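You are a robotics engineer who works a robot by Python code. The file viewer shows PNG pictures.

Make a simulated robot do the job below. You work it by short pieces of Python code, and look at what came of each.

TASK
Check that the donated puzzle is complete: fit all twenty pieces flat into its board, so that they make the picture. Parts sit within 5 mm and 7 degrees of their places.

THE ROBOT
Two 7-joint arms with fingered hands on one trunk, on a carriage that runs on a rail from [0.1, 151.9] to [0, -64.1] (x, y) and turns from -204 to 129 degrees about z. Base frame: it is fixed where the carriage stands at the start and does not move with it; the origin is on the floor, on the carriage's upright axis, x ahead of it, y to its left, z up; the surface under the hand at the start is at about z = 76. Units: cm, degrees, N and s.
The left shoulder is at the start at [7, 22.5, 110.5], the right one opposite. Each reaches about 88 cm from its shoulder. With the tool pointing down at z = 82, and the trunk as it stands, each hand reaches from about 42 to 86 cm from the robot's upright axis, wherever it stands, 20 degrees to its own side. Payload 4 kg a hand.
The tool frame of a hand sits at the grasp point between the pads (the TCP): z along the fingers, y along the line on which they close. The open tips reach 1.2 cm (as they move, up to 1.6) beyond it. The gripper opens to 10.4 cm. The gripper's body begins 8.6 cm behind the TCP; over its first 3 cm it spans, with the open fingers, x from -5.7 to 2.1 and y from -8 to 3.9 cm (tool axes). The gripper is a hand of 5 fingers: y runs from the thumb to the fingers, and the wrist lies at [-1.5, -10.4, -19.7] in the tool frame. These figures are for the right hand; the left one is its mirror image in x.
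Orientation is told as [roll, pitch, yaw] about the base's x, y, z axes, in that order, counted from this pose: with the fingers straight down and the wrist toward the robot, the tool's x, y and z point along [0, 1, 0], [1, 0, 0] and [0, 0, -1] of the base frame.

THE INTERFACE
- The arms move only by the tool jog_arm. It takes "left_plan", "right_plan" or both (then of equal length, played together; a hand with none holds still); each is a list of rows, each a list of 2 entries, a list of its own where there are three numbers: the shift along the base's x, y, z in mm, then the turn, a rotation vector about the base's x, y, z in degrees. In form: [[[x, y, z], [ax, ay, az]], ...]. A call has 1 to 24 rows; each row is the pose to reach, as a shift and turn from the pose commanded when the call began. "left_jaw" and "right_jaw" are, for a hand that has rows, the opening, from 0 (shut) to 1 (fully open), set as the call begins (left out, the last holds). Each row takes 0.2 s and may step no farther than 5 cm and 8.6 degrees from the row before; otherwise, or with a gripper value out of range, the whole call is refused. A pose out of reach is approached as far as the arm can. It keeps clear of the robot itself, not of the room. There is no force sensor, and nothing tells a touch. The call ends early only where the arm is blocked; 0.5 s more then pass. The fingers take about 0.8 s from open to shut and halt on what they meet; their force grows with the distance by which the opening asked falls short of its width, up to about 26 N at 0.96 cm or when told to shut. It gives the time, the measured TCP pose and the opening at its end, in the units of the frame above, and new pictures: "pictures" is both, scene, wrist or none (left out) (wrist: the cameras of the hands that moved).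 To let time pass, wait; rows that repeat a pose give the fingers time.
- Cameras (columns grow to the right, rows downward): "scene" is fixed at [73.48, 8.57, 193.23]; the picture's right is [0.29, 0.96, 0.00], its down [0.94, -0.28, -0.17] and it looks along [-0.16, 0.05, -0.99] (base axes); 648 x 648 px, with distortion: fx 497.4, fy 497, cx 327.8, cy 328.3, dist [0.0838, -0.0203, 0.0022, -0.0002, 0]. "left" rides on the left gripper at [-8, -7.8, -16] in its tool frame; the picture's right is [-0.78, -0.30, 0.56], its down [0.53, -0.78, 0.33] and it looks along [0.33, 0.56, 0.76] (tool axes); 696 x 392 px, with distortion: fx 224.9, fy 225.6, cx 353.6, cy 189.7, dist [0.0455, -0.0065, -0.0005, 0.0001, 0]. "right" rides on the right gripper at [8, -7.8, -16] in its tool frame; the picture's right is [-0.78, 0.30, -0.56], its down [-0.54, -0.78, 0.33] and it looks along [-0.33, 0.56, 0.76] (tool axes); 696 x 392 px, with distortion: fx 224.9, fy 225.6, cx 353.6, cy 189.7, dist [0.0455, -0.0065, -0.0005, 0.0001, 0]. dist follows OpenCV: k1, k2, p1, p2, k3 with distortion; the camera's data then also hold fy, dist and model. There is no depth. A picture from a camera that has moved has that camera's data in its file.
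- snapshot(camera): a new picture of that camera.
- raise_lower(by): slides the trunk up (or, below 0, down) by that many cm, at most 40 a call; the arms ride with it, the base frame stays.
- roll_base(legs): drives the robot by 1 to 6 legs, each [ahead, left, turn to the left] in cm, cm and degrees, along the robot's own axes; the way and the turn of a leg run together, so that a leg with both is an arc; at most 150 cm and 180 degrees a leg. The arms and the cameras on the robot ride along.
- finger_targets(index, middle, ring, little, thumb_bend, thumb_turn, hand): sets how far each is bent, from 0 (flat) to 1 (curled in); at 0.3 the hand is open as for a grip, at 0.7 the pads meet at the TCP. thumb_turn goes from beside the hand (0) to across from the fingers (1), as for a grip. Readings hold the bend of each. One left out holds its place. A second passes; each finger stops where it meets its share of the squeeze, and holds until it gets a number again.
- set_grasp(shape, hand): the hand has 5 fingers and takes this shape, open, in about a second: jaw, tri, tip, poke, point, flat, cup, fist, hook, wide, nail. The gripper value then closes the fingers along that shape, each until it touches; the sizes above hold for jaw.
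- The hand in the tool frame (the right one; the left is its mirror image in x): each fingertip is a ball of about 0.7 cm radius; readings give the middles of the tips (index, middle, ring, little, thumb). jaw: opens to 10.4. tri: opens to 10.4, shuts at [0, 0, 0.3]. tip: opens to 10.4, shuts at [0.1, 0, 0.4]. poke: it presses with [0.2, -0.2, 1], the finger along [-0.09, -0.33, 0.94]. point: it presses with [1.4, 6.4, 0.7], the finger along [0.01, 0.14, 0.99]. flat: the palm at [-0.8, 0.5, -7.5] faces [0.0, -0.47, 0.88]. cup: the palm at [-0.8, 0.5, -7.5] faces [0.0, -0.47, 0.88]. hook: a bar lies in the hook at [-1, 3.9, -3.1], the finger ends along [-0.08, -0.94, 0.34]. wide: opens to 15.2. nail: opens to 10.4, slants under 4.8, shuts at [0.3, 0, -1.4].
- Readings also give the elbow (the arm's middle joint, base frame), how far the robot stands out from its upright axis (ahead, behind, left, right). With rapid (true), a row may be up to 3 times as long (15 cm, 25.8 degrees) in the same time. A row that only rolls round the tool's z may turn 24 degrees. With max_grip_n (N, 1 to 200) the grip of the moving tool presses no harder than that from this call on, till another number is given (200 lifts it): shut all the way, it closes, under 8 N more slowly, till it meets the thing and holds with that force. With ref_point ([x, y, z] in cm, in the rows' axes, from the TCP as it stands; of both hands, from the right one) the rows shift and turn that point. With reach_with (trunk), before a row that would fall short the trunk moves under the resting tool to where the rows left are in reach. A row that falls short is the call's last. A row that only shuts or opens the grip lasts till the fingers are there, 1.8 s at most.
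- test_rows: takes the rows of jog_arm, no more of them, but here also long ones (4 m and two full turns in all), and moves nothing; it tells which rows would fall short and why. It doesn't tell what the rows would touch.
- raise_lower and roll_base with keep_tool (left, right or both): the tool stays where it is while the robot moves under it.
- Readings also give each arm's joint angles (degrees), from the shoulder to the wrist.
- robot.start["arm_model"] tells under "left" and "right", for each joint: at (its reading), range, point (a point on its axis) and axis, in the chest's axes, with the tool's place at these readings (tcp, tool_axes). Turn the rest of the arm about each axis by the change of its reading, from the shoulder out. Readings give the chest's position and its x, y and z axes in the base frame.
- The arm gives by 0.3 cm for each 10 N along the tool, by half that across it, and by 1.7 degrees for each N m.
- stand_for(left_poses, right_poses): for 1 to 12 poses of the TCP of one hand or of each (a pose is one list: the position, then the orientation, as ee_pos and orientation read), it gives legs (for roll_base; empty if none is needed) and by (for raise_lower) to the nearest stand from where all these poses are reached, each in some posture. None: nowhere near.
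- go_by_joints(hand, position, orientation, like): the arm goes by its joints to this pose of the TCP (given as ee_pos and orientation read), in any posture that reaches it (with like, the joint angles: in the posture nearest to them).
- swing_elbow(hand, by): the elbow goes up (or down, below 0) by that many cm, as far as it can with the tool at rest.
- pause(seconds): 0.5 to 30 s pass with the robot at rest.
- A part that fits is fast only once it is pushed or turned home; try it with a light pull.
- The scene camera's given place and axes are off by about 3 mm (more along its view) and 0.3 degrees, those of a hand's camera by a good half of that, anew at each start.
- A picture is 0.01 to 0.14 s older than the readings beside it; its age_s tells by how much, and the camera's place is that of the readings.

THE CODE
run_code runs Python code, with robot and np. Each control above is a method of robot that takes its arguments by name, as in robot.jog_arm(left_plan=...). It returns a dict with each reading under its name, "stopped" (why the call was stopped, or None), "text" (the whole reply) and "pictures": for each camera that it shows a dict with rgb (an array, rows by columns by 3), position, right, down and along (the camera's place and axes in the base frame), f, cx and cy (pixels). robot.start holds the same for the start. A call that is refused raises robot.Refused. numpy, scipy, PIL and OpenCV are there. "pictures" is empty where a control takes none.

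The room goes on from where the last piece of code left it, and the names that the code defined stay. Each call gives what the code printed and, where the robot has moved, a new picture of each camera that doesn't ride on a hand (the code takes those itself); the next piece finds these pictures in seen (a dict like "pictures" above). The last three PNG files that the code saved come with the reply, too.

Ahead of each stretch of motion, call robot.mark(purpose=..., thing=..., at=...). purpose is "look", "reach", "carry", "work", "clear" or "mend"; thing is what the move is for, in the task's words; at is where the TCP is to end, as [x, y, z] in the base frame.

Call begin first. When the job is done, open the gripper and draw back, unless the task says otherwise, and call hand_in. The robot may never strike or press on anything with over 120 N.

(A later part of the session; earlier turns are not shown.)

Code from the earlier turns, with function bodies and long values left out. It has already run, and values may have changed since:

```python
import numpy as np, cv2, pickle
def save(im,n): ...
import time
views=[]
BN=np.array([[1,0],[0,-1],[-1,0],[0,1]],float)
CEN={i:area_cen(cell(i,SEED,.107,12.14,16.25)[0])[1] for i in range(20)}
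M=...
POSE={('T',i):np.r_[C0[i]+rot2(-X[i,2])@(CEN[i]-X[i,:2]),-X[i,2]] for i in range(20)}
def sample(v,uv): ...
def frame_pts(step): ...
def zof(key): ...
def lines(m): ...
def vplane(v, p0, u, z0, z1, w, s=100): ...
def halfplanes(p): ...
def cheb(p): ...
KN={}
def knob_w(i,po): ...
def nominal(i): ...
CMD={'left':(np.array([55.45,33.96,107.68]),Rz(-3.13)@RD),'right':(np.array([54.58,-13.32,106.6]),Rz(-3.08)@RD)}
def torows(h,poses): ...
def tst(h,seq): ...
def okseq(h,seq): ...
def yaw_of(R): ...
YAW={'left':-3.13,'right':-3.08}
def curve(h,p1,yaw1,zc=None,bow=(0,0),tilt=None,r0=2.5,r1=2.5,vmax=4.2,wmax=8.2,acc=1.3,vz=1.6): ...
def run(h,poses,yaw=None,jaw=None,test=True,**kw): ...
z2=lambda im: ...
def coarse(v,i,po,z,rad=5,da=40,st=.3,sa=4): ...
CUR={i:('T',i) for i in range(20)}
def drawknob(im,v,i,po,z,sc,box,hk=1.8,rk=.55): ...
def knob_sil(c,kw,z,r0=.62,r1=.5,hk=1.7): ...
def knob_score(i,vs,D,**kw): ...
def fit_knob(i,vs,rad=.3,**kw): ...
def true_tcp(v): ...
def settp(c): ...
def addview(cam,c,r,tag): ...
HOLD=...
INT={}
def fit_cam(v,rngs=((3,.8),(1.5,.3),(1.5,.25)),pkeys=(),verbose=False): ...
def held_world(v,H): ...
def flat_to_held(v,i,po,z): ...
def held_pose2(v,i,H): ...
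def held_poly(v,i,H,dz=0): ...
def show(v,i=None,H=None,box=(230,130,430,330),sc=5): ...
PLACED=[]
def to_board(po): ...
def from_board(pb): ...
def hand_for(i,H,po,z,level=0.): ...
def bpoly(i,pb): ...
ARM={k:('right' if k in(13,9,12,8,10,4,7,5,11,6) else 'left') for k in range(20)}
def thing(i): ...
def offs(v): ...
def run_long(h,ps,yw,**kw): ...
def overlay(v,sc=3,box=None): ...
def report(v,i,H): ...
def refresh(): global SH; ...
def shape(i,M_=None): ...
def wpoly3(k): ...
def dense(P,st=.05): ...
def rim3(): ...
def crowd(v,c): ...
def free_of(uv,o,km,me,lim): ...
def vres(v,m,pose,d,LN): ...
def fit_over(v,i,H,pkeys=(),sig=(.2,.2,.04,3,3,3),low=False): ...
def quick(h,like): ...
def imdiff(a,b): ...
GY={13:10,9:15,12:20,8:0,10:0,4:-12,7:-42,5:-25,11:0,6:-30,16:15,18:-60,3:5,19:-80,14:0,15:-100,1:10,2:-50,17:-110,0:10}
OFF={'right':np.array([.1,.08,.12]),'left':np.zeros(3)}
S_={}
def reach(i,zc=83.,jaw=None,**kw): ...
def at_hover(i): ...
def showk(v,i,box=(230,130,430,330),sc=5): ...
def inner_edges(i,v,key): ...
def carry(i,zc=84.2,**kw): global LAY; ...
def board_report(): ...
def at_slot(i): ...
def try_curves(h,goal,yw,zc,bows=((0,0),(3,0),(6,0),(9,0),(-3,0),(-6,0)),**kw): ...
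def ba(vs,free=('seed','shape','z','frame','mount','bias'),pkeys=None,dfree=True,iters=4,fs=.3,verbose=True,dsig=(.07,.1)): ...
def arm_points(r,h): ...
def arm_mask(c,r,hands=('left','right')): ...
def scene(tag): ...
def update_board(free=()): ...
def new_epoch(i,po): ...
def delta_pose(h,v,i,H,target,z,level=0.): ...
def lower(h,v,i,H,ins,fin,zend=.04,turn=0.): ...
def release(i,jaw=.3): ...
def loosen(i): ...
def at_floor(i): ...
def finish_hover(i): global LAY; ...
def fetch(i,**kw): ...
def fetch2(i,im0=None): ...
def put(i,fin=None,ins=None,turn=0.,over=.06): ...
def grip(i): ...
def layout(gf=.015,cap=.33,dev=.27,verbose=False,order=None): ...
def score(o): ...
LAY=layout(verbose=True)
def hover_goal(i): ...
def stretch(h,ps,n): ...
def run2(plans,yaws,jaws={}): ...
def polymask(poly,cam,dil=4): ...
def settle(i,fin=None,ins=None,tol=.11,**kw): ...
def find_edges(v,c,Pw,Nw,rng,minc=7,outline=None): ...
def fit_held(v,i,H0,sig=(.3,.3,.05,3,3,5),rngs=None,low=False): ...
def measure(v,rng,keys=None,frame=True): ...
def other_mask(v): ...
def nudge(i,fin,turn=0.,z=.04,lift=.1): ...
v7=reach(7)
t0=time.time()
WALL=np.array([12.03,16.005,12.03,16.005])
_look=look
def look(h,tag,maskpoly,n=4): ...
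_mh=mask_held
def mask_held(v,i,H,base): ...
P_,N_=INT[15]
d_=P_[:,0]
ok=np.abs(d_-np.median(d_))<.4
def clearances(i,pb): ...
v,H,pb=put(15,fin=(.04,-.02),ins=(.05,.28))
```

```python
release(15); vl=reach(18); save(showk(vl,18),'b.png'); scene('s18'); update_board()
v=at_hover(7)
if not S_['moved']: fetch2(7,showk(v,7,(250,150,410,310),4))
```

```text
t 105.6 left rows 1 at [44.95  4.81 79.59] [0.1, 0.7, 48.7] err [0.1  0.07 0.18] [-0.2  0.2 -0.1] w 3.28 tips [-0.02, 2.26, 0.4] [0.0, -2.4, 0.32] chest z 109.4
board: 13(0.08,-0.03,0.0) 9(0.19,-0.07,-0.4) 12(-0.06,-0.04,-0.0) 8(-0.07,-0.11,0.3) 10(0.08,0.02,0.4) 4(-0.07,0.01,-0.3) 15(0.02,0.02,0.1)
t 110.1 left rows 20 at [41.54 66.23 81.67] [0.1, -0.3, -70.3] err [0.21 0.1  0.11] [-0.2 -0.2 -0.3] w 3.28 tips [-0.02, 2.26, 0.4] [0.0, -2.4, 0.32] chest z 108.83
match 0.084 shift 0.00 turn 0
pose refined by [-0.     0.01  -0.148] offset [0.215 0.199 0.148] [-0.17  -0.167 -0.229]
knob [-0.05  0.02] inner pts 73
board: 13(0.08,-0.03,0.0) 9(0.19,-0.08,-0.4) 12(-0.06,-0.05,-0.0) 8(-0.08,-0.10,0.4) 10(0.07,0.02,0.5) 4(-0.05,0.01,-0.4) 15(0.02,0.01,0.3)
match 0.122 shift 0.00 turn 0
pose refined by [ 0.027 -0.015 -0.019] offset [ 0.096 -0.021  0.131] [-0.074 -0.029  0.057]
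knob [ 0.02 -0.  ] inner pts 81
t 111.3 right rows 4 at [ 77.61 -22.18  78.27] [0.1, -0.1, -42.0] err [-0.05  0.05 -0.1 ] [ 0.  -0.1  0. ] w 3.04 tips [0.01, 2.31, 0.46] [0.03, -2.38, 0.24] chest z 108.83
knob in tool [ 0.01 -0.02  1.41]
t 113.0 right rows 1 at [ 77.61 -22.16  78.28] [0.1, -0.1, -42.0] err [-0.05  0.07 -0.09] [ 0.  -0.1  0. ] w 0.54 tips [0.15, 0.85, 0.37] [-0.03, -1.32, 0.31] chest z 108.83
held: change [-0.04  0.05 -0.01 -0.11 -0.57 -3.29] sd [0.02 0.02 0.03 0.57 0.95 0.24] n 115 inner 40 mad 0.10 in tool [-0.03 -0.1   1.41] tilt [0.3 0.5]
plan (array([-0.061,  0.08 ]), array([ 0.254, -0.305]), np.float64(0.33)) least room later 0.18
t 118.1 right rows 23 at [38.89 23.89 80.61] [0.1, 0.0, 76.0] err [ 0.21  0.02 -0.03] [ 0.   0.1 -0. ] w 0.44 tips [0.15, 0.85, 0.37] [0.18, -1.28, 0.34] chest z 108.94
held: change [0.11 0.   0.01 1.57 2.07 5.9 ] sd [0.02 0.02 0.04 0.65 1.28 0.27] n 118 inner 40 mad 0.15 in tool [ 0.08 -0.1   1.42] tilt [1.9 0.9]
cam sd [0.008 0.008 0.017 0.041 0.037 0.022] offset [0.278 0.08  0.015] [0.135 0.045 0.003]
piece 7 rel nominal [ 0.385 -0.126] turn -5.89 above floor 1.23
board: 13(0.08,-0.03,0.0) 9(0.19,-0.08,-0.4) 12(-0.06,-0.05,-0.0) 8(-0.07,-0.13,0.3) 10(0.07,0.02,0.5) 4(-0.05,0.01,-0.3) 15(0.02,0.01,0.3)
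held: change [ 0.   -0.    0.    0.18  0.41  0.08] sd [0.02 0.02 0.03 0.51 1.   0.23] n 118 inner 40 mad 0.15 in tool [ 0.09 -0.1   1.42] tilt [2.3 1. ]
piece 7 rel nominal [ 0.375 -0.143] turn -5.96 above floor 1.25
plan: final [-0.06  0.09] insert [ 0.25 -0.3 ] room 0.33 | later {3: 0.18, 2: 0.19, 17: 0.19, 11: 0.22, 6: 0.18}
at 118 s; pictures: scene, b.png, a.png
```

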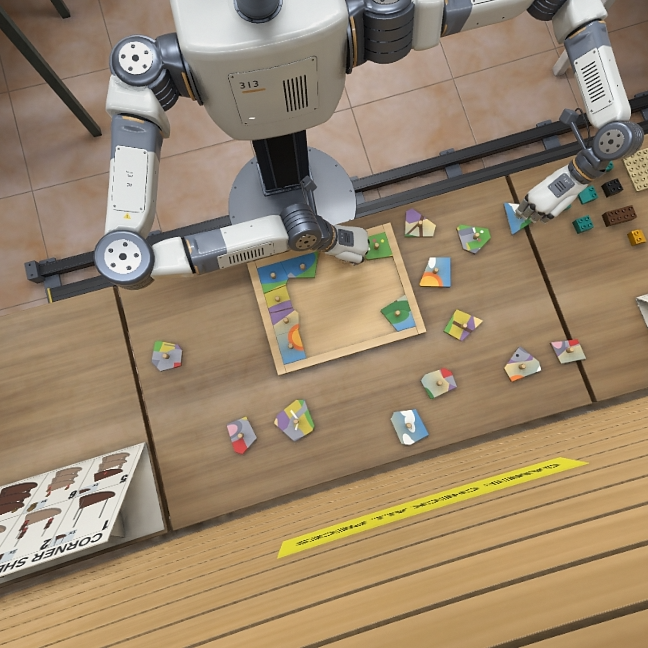

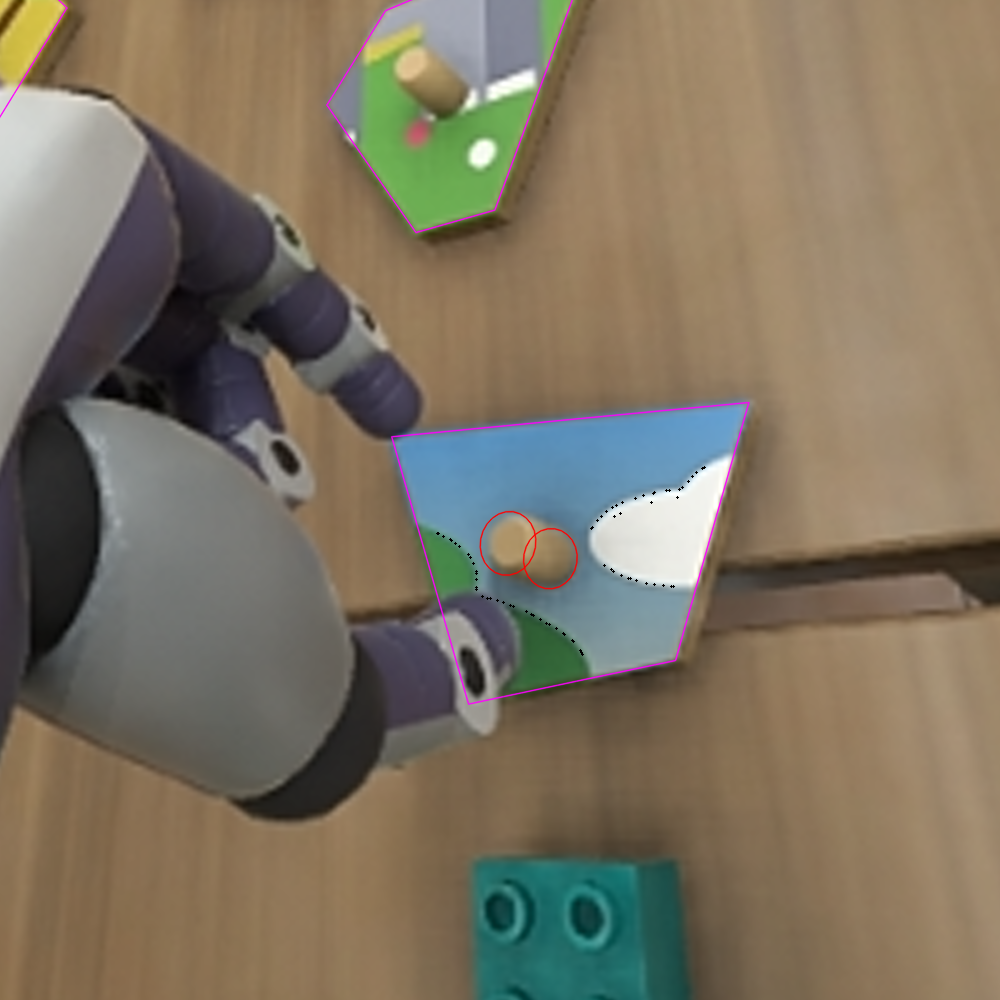

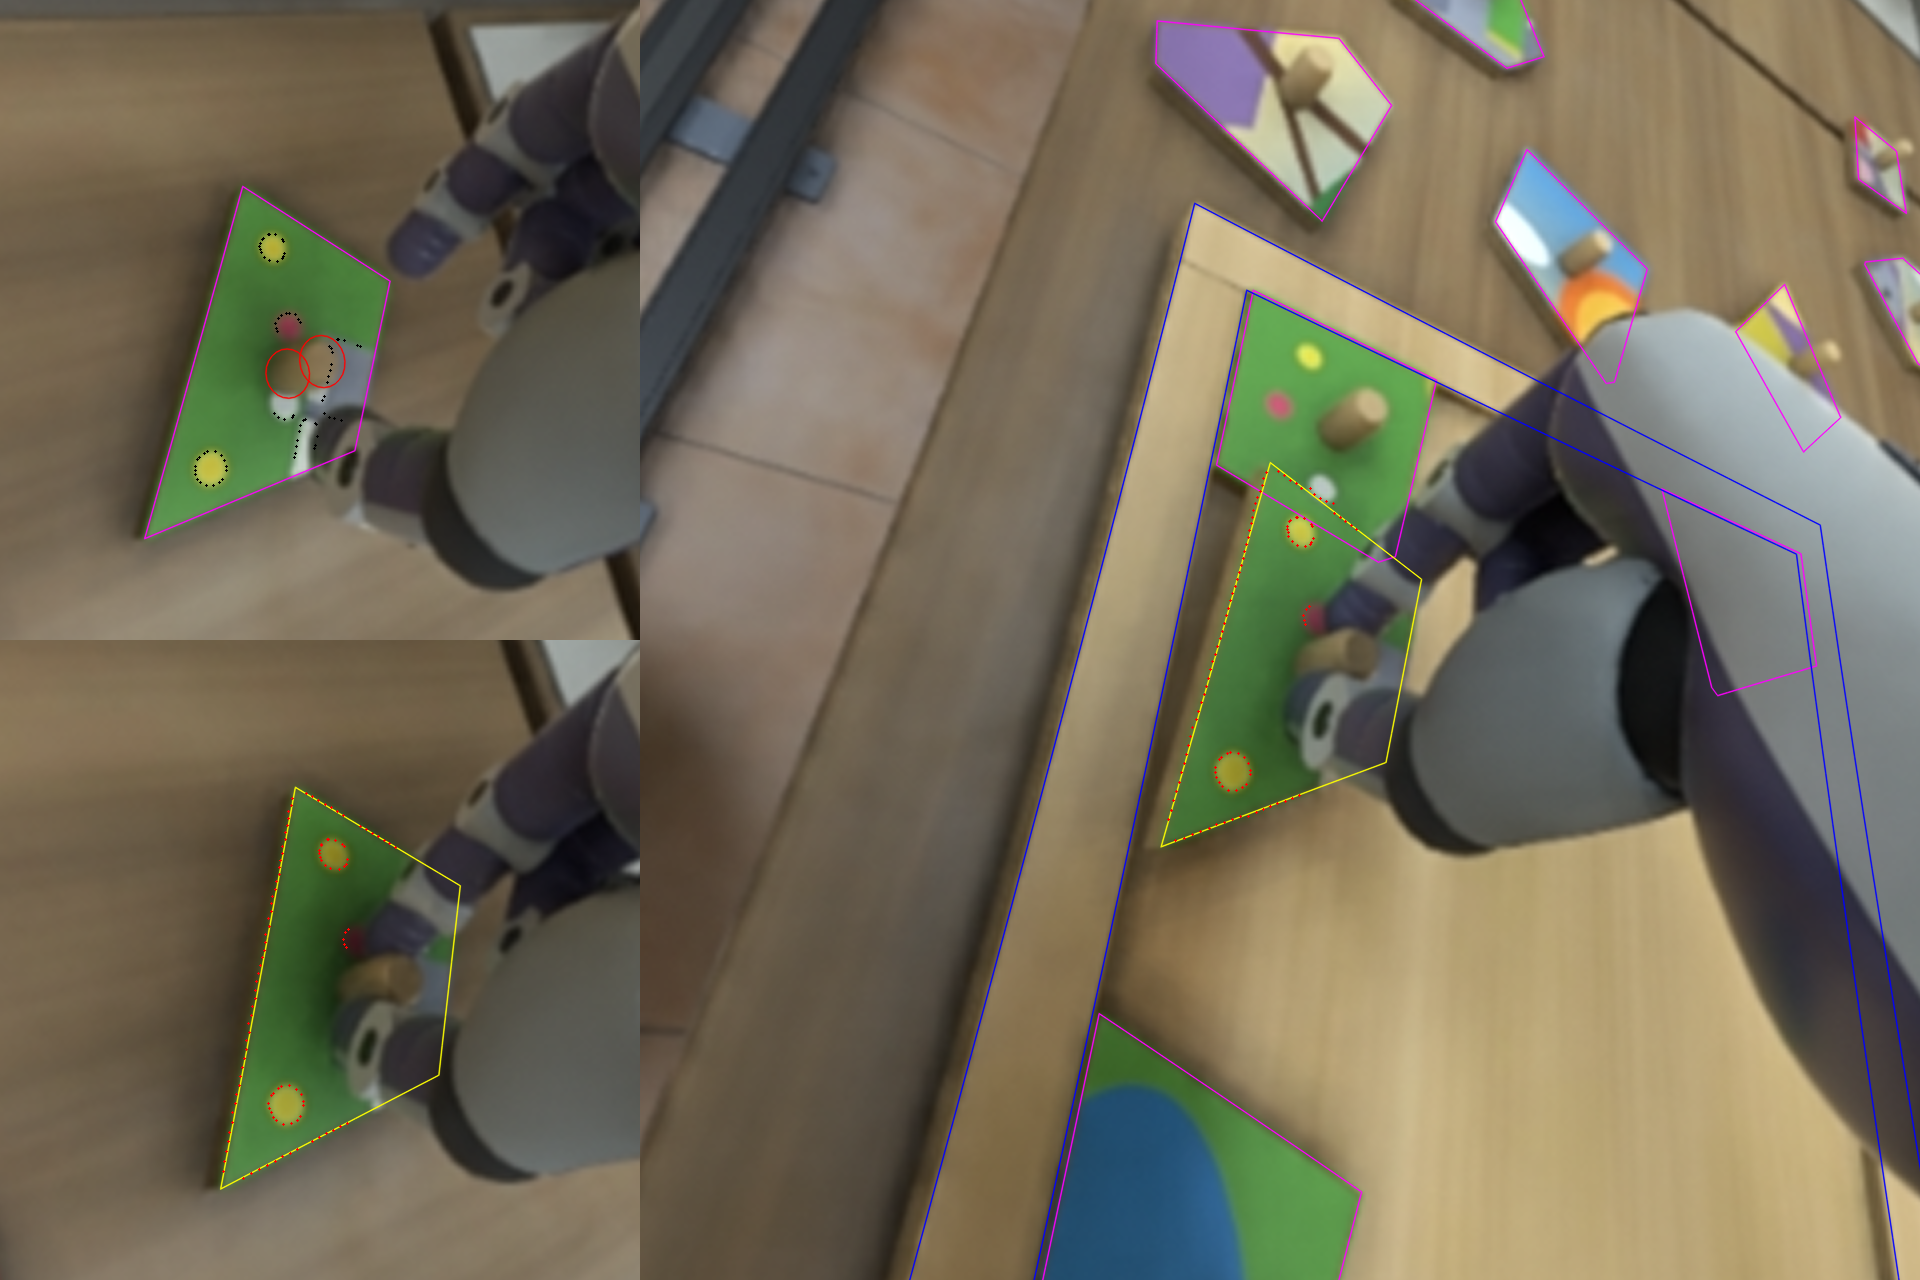

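```python
def stage(i,ins=None,z=1.0,turn=0.):
    h=ARM[i]; ins=LAY[i][1] if ins is None else np.array(ins); v=S_['v']; H=S_['H']; _,z0=held_pose2(v,i,H)
    p,R,da=delta_pose(h,v,i,H,np.r_[CEN[i]+ins,np.radians(turn)],M['z'][2]+z,.7)
    ps=stretch(h,[(p,R)],2) if abs(da)>3 or np.linalg.norm(p-CMD[h][0])>.5 else [(p,R)]
    run(h,ps,YAW[h]+da)
    v=look(h,'stage%d'%i,HOLD); H,sd=fit_over(v,i,H,sig=(.15,.15,.03,2,2,3)); pb=report(v,i,H); print('  offset',*offs(v),clearances(i,pb)); S_['v']=v; S_['H']=H; return v,H,pb
def lower(h,v,i,H,ins,fin,zend=.05,turn=0.):
    zb=M['z'][2]; T=lambda d:np.r_[CEN[i]+d,np.radians(turn)]; _,z0=held_pose2(v,i,H); ins=np.array(ins); fin=np.array(fin)
    seq=([(ins,z0-.12),(ins,zb+.85)] if z0-zb>1.12 else [(ins,z0-.08)])+[(ins,zb+.5),(ins,zb+.24)]
    if np.linalg.norm(fin-ins)>.1: seq+=[((ins+fin)/2,zb+.2),(fin,zb+.16)]
    seq+=[(fin,zb+zend)]
    ps=[delta_pose(h,v,i,H,T(d),z,.7) for d,z in seq]
    return run(h,[p[:2] for p in ps],YAW[h]+ps[-1][2],test=False)
v,H,pb=stage(7)
assert min(clearances(7,pb).values())>.12
settle(7,(-.06,.1)); 
```

```text
t 118.9 right rows 2 at [38.78 23.81 80.33] [-1.3, -1.1, 81.8] err [ 0.2   0.06 -0.06] [ 0.   0.1 -0.2] w 0.46 tips [0.15, 0.85, 0.37] [0.05, -1.13, 0.33] chest z 108.94
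held: change [-0.01  0.01 -0.    0.48 -0.08 -0.43] sd [0.02 0.02 0.03 0.55 1.13 0.24] n 112 inner 40 mad 0.12 in tool [ 0.08 -0.1   1.42] tilt [0.7 0.8]
piece 7 rel nominal [ 0.293 -0.292] turn 0.14 above floor 1.04
  offset [0.306 0.068 0.075] [ 0.129  0.128 -0.264] {'near': 0.36, 4: 0.33}
t 120.3 right rows 6 at [38.3  24.2  79.48] [-1.7, -1.5, 81.8] err [0.12 0.02 0.08] [-0.2  0.2 -0.1] w 0.57 tips [0.15, 0.85, 0.37] [0.05, -1.13, 0.33] chest z 108.94
held: change [-0.11 -0.02 -0.    0.37 -0.26  0.21] sd [0.02 0.02 0.04 0.61 1.28 0.29] n 55 inner 38 mad 0.09 in tool [-0.03 -0.12  1.42] tilt [-0.1  0.9]
piece 7 rel nominal [-0.062 -0.043] turn -0.14 above floor 0.09
  if it kept its pose in the hand: piece 7 rel nominal [-0.165 -0.008] turn 0.09 above floor 0.08
  offset [ 0.236 -0.08   0.105] [-0.152  0.028 -0.17 ] cam sd [0.011 0.026 0.028]
board: 13(0.08,-0.03,0.0) 9(0.19,-0.08,-0.4) 12(-0.06,-0.05,-0.0) 8(-0.06,-0.14,0.4) 10(0.07,0.02,0.5) 4(-0.05,0.02,-0.2) 15(0.02,0.01,0.3)
Traceback (most recent call last):
  File "code56", line 17, in <module>
    settle(7,(-.06,.1));
    ~~~~~~^^^^^^^^^^^^^
  File "code48", line 5, in settle
    if np.linalg.norm(e)>tol or abs(np.degrees(pb[2]))>1.1 or z-M['z'][2]>.2 or tl>3: raise RuntimeError('check before letting go: %s tilt %.1f'%(e,tl))
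                                                                                      ^^^^^^^^^^^^^^^^^^^^^^^^^^^^^^^^^^^^^^^^^^^^^^^^^^^^^^^^^^^^^^^^^^
RuntimeError: check before letting go: [-0.002 -0.143] tilt 0.9
at 120 s; pictures: scene, b.png
```

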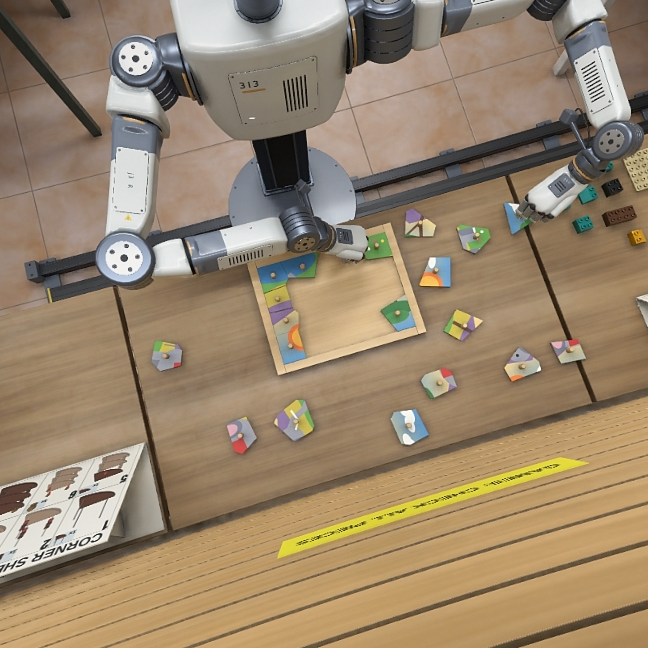

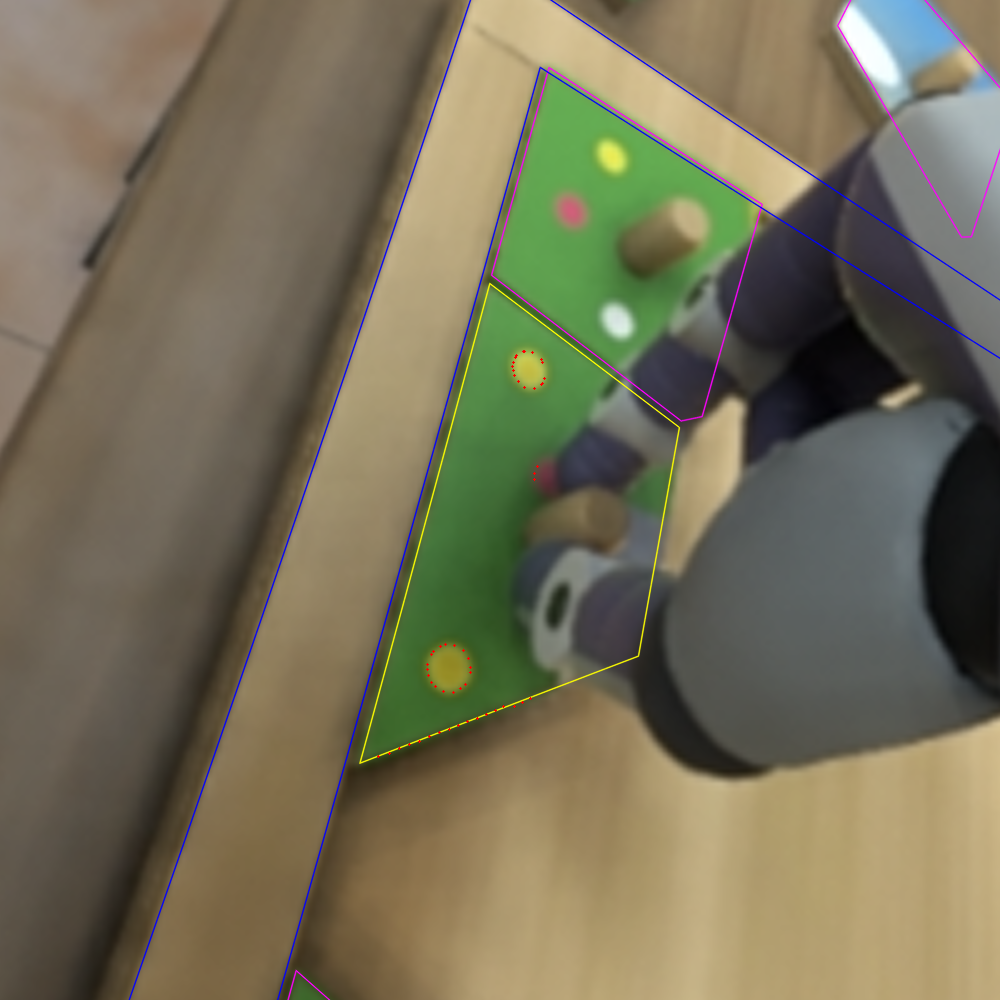

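```python
v,H,pb=nudge(7,(-.01,.14),z=.07,lift=0); save(show(v,7,H),'b.png'); print(clearances(7,pb))
assert clearances(7,pb)[4]<.08
release(7); fetch(5)
```

```text
t 120.8 right rows 1 at [38.29 24.31 79.23] [-1.7, -1.6, 81.7] err [ 0.06 -0.05 -0.16] [-0.1  0.1 -0.3] w 0.57 tips [0.15, 0.85, 0.37] [0.16, -1.31, 0.33] chest z 108.94
held: change [ 0.03 -0.   -0.   -0.79  0.05 -0.05] sd [0.02 0.02 0.04 0.62 1.27 0.29] n 57 inner 40 mad 0.09 in tool [-0.   -0.12  1.42] tilt [-0.1  0.2]
piece 7 rel nominal [-0.041  0.133] turn -0.02 above floor -0.01
  if it kept its pose in the hand: piece 7 rel nominal [-0.014  0.13 ] turn -0.10 above floor -0.02
  offset [ 0.232 -0.09   0.02 ] [-0.172  0.067 -0.269] cam sd [0.011 0.026 0.028]
board: 13(0.08,-0.03,0.0) 9(0.19,-0.08,-0.4) 12(-0.06,-0.05,-0.0) 8(-0.06,-0.15,0.4) 10(0.07,0.02,0.5) 4(-0.04,0.02,-0.2) 15(0.02,0.01,0.3)
{'near': 0.03, 4: -0.0}
t 122.3 right rows 1 at [38.29 24.32 79.24] [-1.8, -1.5, 81.7] err [ 0.06 -0.04 -0.15] [-0.2  0.1 -0.3] w 3.24 tips [-0.01, 2.29, 0.42] [-0.05, -2.38, 0.28] chest z 108.94
board: 13(0.08,-0.03,0.0) 9(0.19,-0.08,-0.4) 12(-0.06,-0.05,-0.0) 8(-0.06,-0.15,0.4) 10(0.07,0.02,0.5) 4(-0.05,0.01,-0.2) 15(0.02,0.01,0.3) 7(-0.06,0.11,-0.1)
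t 126.4 right rows 18 at [73.38  1.23 81.63] [0.2, -0.1, -24.9] err [0.13 0.27 0.03] [ 0.1 -0.2  0.1] w 3.24 tips [-0.01, 2.29, 0.42] [-0.05, -2.38, 0.28] chest z 108.84
match 0.131 shift 0.00 turn 0
pose refined by [ 0.01   0.035 -0.046] offset [0.134 0.142 0.143] [ 0.041 -0.309  0.135]
knob [ 0.02 -0.03] inner pts 167
board: 13(0.08,-0.03,0.0) 9(0.19,-0.08,-0.4) 12(-0.06,-0.06,0.1) 8(-0.06,-0.13,0.4) 10(0.07,0.01,0.5) 4(-0.06,0.02,-0.2) 15(0.02,-0.01,0.4) 7(-0.06,0.12,-0.1)
t 127.4 right rows 4 at [73.22  0.82 78.27] [0.2, -0.1, -24.8] err [ 0.01  0.02 -0.09] [ 0.1 -0.2  0.2] w 3.24 tips [-0.01, 2.29, 0.42] [-0.05, -2.38, 0.28] chest z 108.84
knob in tool [ 0.17 -0.18  1.43]
t 128.9 right rows 1 at [73.22  0.84 78.27] [0.2, -0.1, -24.8] err [ 0.01  0.04 -0.09] [ 0.1 -0.2  0.2] w 0.92 tips [0.05, 0.84, 0.37] [0.0, -1.42, 0.21] chest z 108.83
held: change [ 0.01 -0.12 -0.02 -0.06  0.53 -0.53] sd [0.01 0.01 0.02 0.46 0.54 0.17] n 159 inner 81 mad 0.10 in tool [ 0.18 -0.27  1.4 ] tilt [-0.2 -0.5]
plan (array([ 0.023, -0.075]), array([0.319, 0.285]), np.float64(0.33)) least room later 0.18
t 132.7 right rows 17 at [45.47 11.64 80.43] [0.1, -0.2, 43.7] err [ 0.02  0.04 -0.17] [ 0.2 -0.1 -0.2] w 0.61 tips [0.2, 0.91, 0.46] [0.0, -1.33, 0.26] chest z 108.95
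held: change [0.08 0.06 0.02 2.94 0.02 0.64] sd [0.02 0.01 0.03 0.38 0.56 0.18] n 156 inner 82 mad 0.10 in tool [ 0.26 -0.21  1.42] tilt [2.4 1.7]
cam sd [0.004 0.006 0.008 0.026 0.024 0.014] offset [ 0.019  0.009 -0.062] [ 0.224 -0.1   -0.028]
piece 5 rel nominal [0.205 0.336] turn -0.68 above floor 1.11
board: 13(0.08,-0.03,0.0) 9(0.17,-0.09,-0.6) 12(-0.06,-0.08,0.1) 8(-0.06,-0.14,0.2) 10(0.06,0.06,0.1) 4(-0.04,0.01,-0.0) 15(0.02,-0.01,0.4) 7(-0.05,0.11,-0.1)
held: change [-0.    0.    0.01  0.03 -0.01  0.01] sd [0.01 0.01 0.02 0.36 0.52 0.18] n 156 inner 82 mad 0.10 in tool [ 0.26 -0.21  1.43] tilt [2.4 1.7]
piece 5 rel nominal [0.21  0.328] turn -0.69 above floor 1.10
plan: final [ 0.04 -0.08] insert [0.3  0.28] room 0.33 | later {3: 0.2, 2: 0.2, 17: 0.21, 11: 0.22, 6: 0.2}
at 133 s; pictures: scene, b.png, a.png
```

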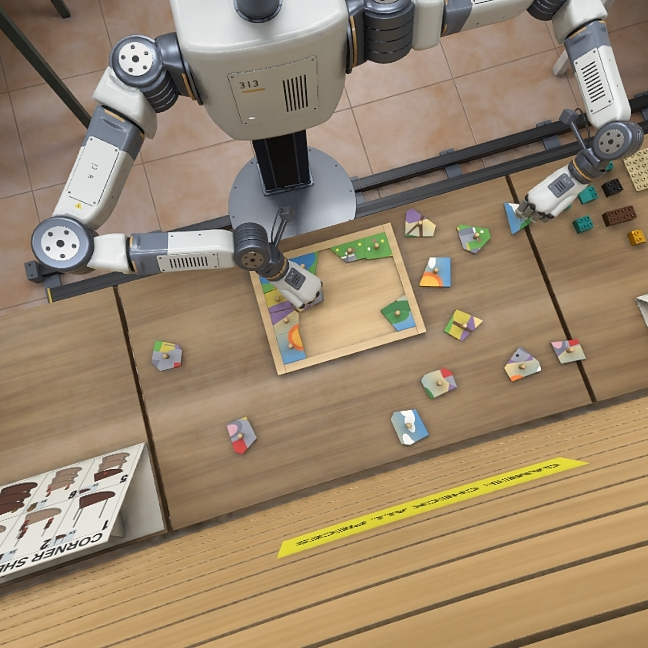

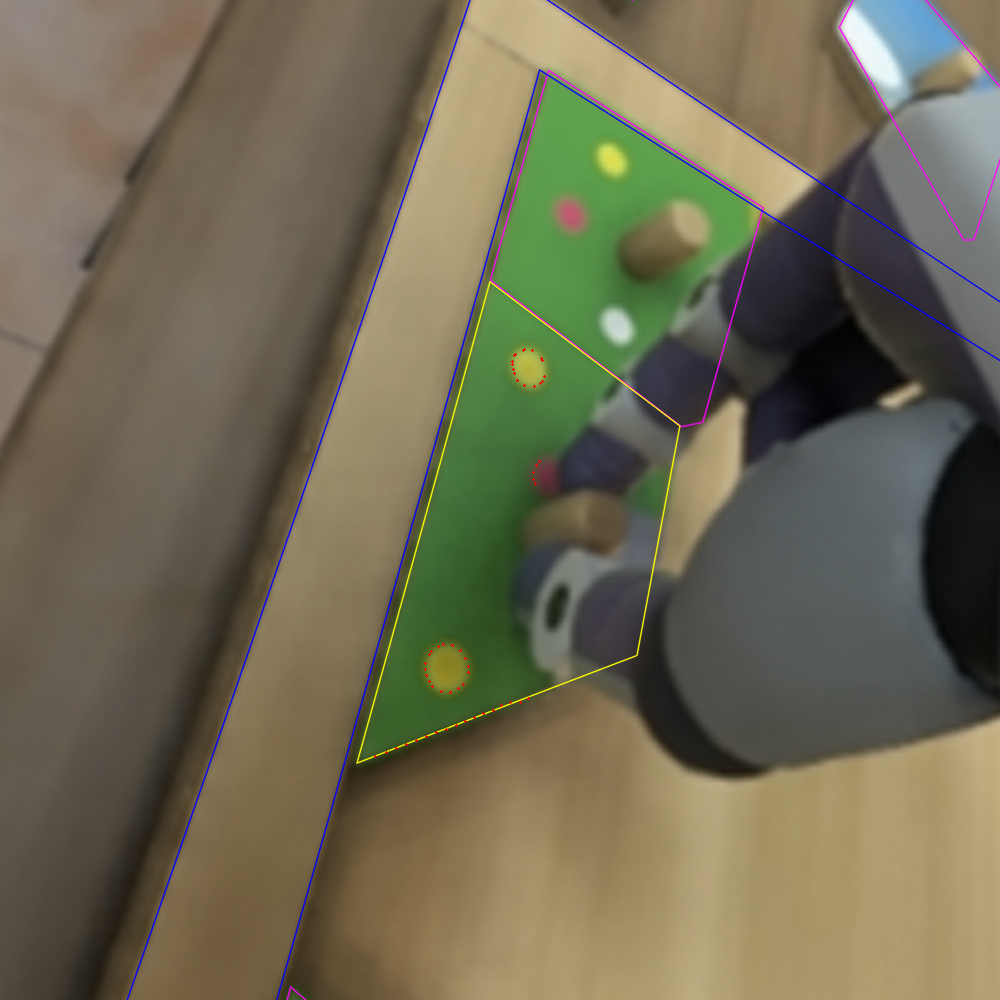

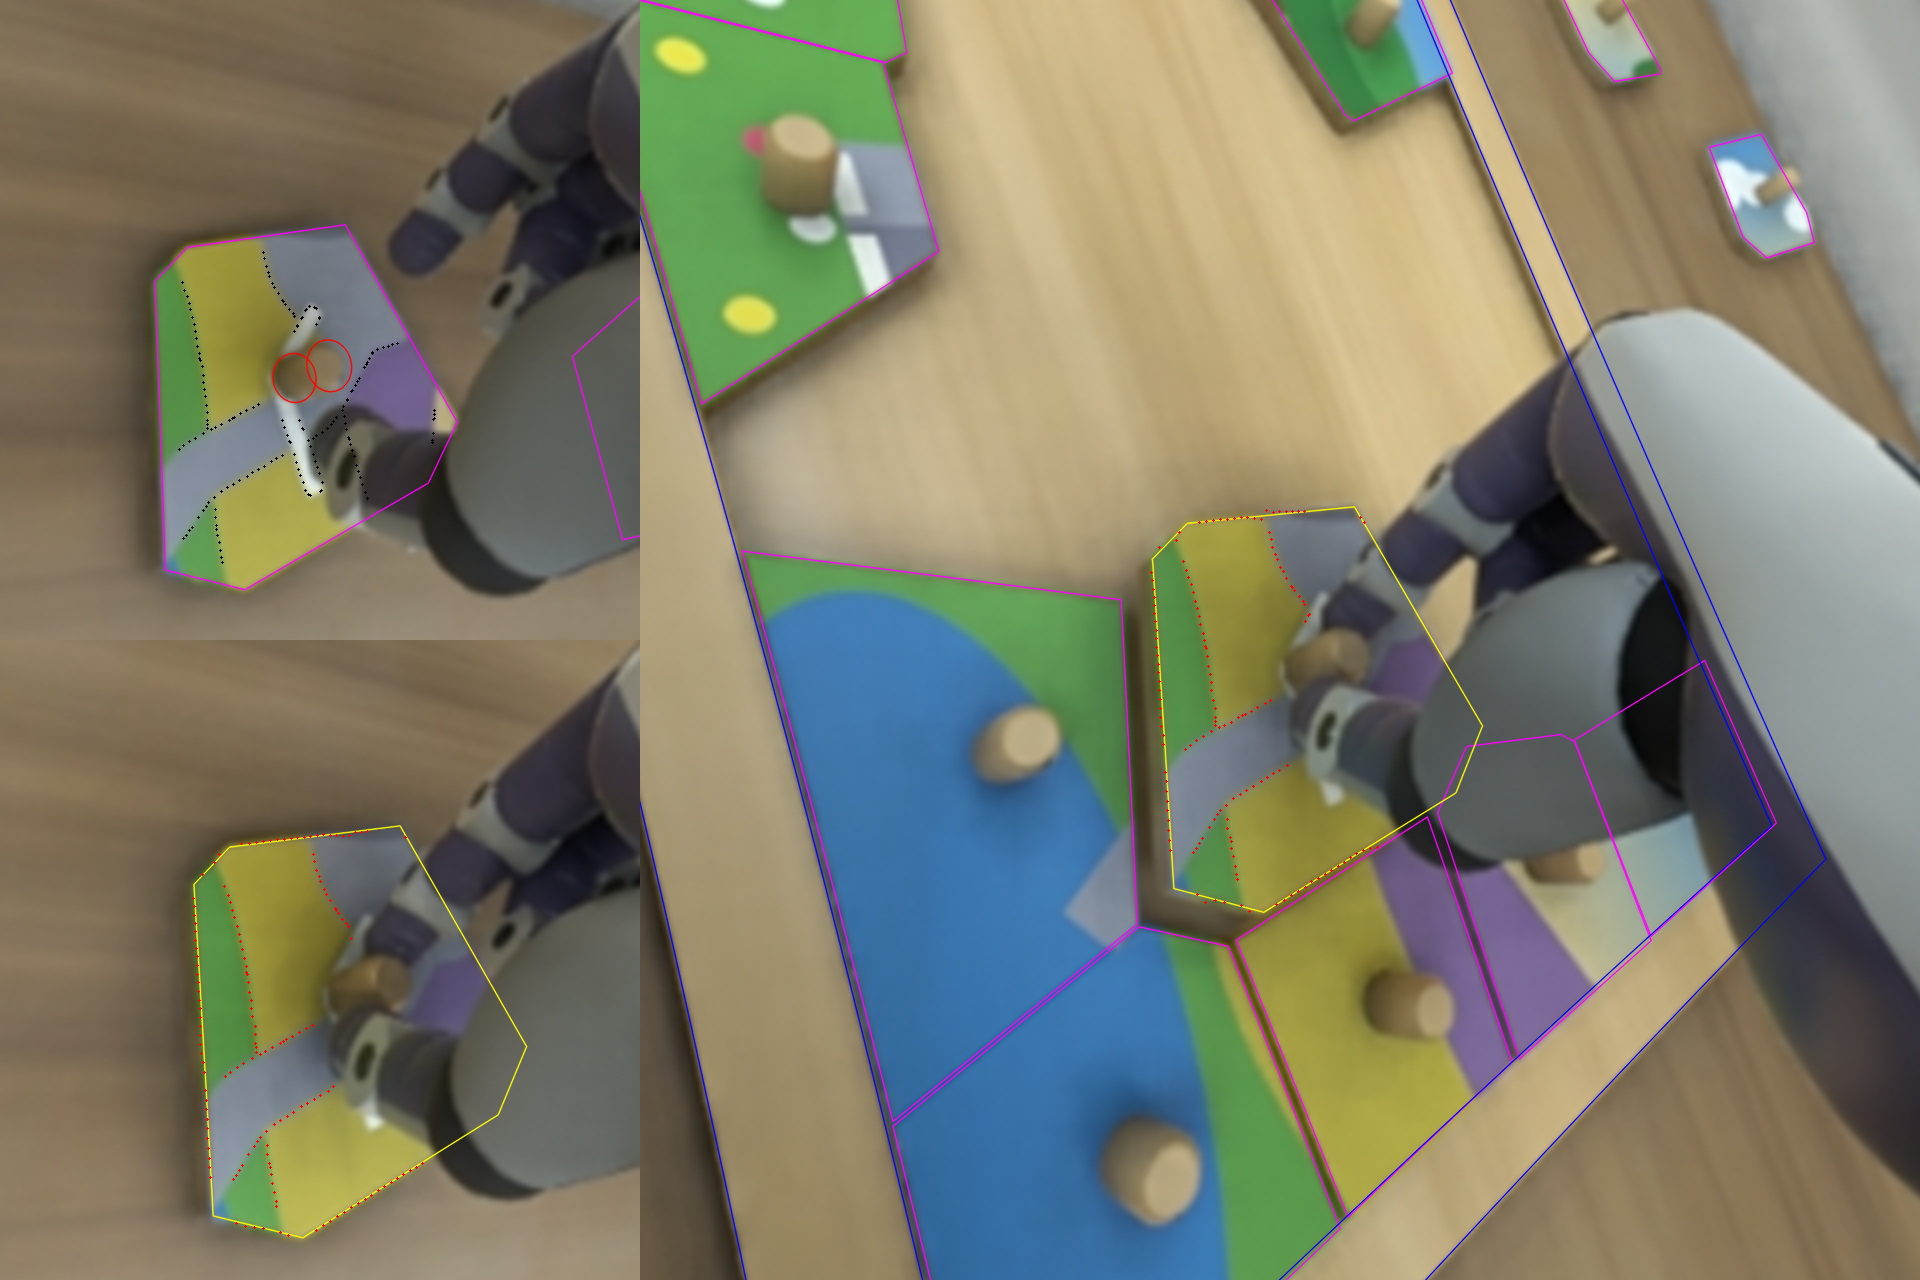

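```python
print(clearances(5,report(S_['v'],5,S_['H'])),clearances(5,np.r_[CEN[5]+[.02,-.12],0]))
v,H,pb=put(5,fin=(.02,-.12),ins=(.24,.3)); save(show(v,5,H),'b.png'); print(clearances(5,pb))
```

```text
piece 5 rel nominal [0.21  0.328] turn -0.69 above floor 1.10
{9: 0.43, 12: 0.61, 8: 0.21, 15: 0.41} {9: 0.17, 12: 0.14, 8: 0.19, 15: -0.01}
t 134.2 right rows 6 at [45.17 11.05 79.44] [-0.5, -2.1, 44.6] err [-0.01 -0.02 -0.12] [-0.1 -0.2 -0. ] w 0.8 tips [0.08, 0.82, 0.29] [0.11, -1.42, 0.24] chest z 108.94
held: change [ 0.06 -0.    0.01 -1.87 -1.04  1.22] sd [0.02 0.02 0.04 0.57 0.75 0.26] n 104 inner 83 mad 0.11 in tool [ 0.31 -0.21  1.44] tilt [-1.4  0.2]
piece 5 rel nominal [ 0.062 -0.164] turn -1.09 above floor 0.10
  if it kept its pose in the hand: piece 5 rel nominal [ 0.114 -0.205] turn 0.17 above floor 0.11
  offset [ 0.14  -0.022 -0.012] [-0.066 -0.156  0.148] cam sd [0.005 0.015 0.013]
board: 13(0.08,-0.03,0.0) 9(0.18,-0.09,-0.6) 12(-0.05,-0.08,0.0) 8(-0.05,-0.14,0.0) 10(0.07,0.06,0.0) 4(-0.02,0.01,0.1) 15(0.04,-0.02,0.1) 7(-0.04,0.11,-0.1)
{9: 0.09, 12: 0.13, 8: 0.17, 15: -0.07}
at 134 s; pictures: scene, b.png
```

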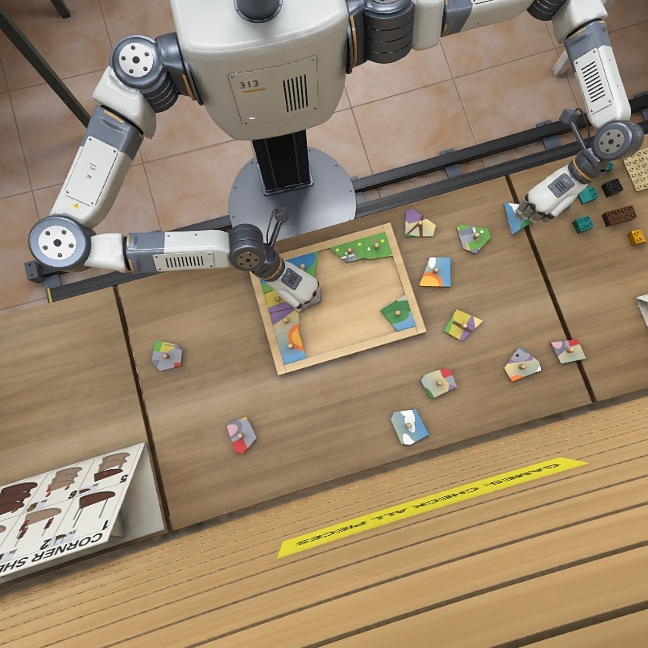

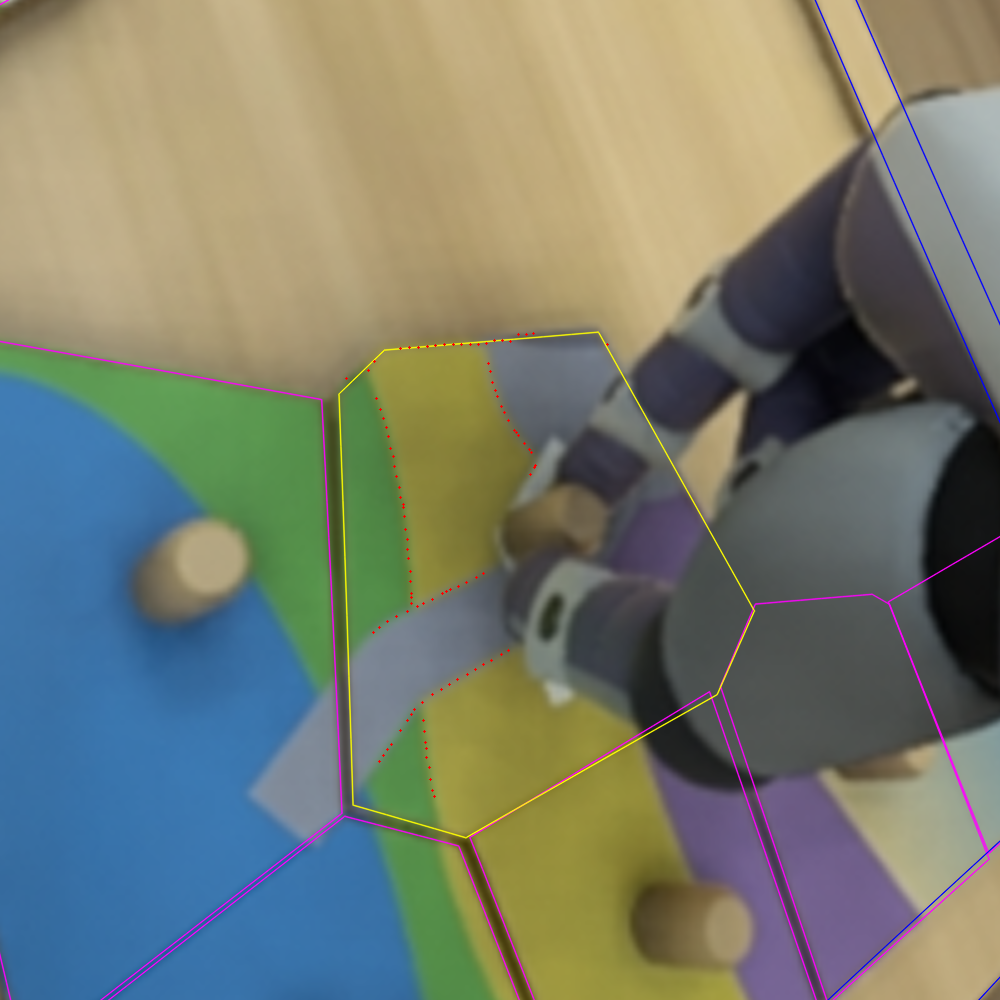

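```python
release(5); GY[11]=0; vr=reach(11); save(showk(vr,11),'b.png'); scene('s11'); update_board()
v=at_hover(18)
if not S_['moved']: fetch2(18,showk(v,18,(250,150,410,310),4))
```

```text
t 135.7 right rows 1 at [45.17 11.03 79.44] [-0.4, -1.9, 44.7] err [-0.01 -0.04 -0.12] [-0.2  0.   0.1] w 3.21 tips [0.07, 2.27, 0.36] [-0.03, -2.44, 0.33] chest z 108.94
board: 13(0.08,-0.03,0.0) 9(0.17,-0.09,-0.6) 12(-0.05,-0.08,0.0) 8(-0.05,-0.14,-0.0) 10(0.08,0.06,-0.1) 4(-0.01,0.01,0.1) 15(0.04,-0.02,0.1) 7(-0.04,0.12,-0.1) 5(-0.02,-0.16,-0.4)
t 138.7 right rows 13 at [ 50.46 -23.69  81.41] [0.2, 0.1, 0.0] err [-0.08  0.05 -0.15] [ 0.2  0.1 -0. ] w 3.21 tips [0.07, 2.27, 0.36] [-0.03, -2.44, 0.33] chest z 109.02
match 0.121 shift 0.00 turn 0
pose refined by [ 0.014  0.023 -0.406] offset [ 0.095  0.014 -0.079] [ 0.13   0.093 -0.015]
knob [-0.08  0.07] inner pts 106
board: 13(0.08,-0.05,-0.1) 9(0.18,-0.09,-0.6) 12(-0.06,-0.07,0.0) 8(-0.05,-0.14,0.0) 10(0.07,0.06,-0.0) 4(-0.02,0.01,0.1) 15(0.04,-0.03,-0.0) 7(-0.04,0.12,-0.1) 5(-0.02,-0.16,-0.4)
match 0.078 shift 0.00 turn 0
pose refined by [-0.011 -0.     0.052] offset [0.193 0.245 0.16 ] [-0.023 -0.126  0.002]
knob [-0. -0.] inner pts 69
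t 139.8 left rows 4 at [41.41 66.14 78.46] [0.0, -0.2, -70.0] err [0.1  0.11 0.12] [-0.2 -0.1 -0. ] w 3.28 tips [-0.02, 2.26, 0.4] [0.0, -2.4, 0.32] chest z 109.02
knob in tool [-0.02 -0.21  1.47]
t 141.7 left rows 1 at [41.41 66.12 78.48] [0.1, -0.2, -70.0] err [0.1  0.09 0.14] [-0.2 -0.2  0. ] w 0.74 tips [-0.13, 0.86, 0.37] [0.01, -1.45, 0.32] chest z 109.02
held: change [ 0.02 -0.05 -0.    0.74  0.5   2.89] sd [0.02 0.02 0.03 0.73 0.88 0.34] n 97 inner 34 mad 0.11 in tool [ 0.   -0.2   1.47] tilt [-0.3 -0.9]
plan (array([0.061, 0.149]), array([-0.254, -0.321]), np.float64(0.33)) least room later 0.20
t 146.1 left rows 20 at [56.98 24.87 80.68] [-0.1, 0.1, 28.5] err [0.06 0.09 0.04] [-0.1  0.  -0.1] w 0.57 tips [-0.13, 0.86, 0.37] [-0.01, -1.27, 0.29] chest z 109.23
held: change [-0.02 -0.03  0.    1.02 -1.01  0.39] sd [0.03 0.02 0.04 0.87 1.08 0.38] n 97 inner 35 mad 0.21 in tool [-0.02 -0.23  1.48] tilt [1.5 1.4]
cam sd [0.008 0.01  0.01  0.039 0.03  0.024] offset [0.153 0.076 0.085] [-0.077  0.07  -0.168]
piece 18 rel nominal [-0.293 -0.447] turn -0.57 above floor 1.25
board: 13(0.09,-0.04,0.1) 9(0.18,-0.09,-0.6) 12(-0.06,-0.07,0.0) 8(-0.05,-0.14,0.0) 10(0.08,0.06,0.0) 4(-0.02,0.02,0.1) 15(0.04,-0.03,-0.1) 7(-0.04,0.12,-0.1) 5(-0.02,-0.16,-0.5)
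held: change [-0.   -0.    0.    0.13 -0.18  0.05] sd [0.02 0.02 0.03 0.73 0.87 0.33] n 97 inner 35 mad 0.20 in tool [-0.02 -0.23  1.48] tilt [1.5 1.6]
piece 18 rel nominal [-0.286 -0.441] turn -0.62 above floor 1.24
plan: final [0.06 0.14] insert [-0.25 -0.33] room 0.33 | later {3: 0.2, 2: 0.2, 17: 0.23, 11: 0.21, 6: 0.2}
at 146 s; pictures: scene, b.png, a.png
```

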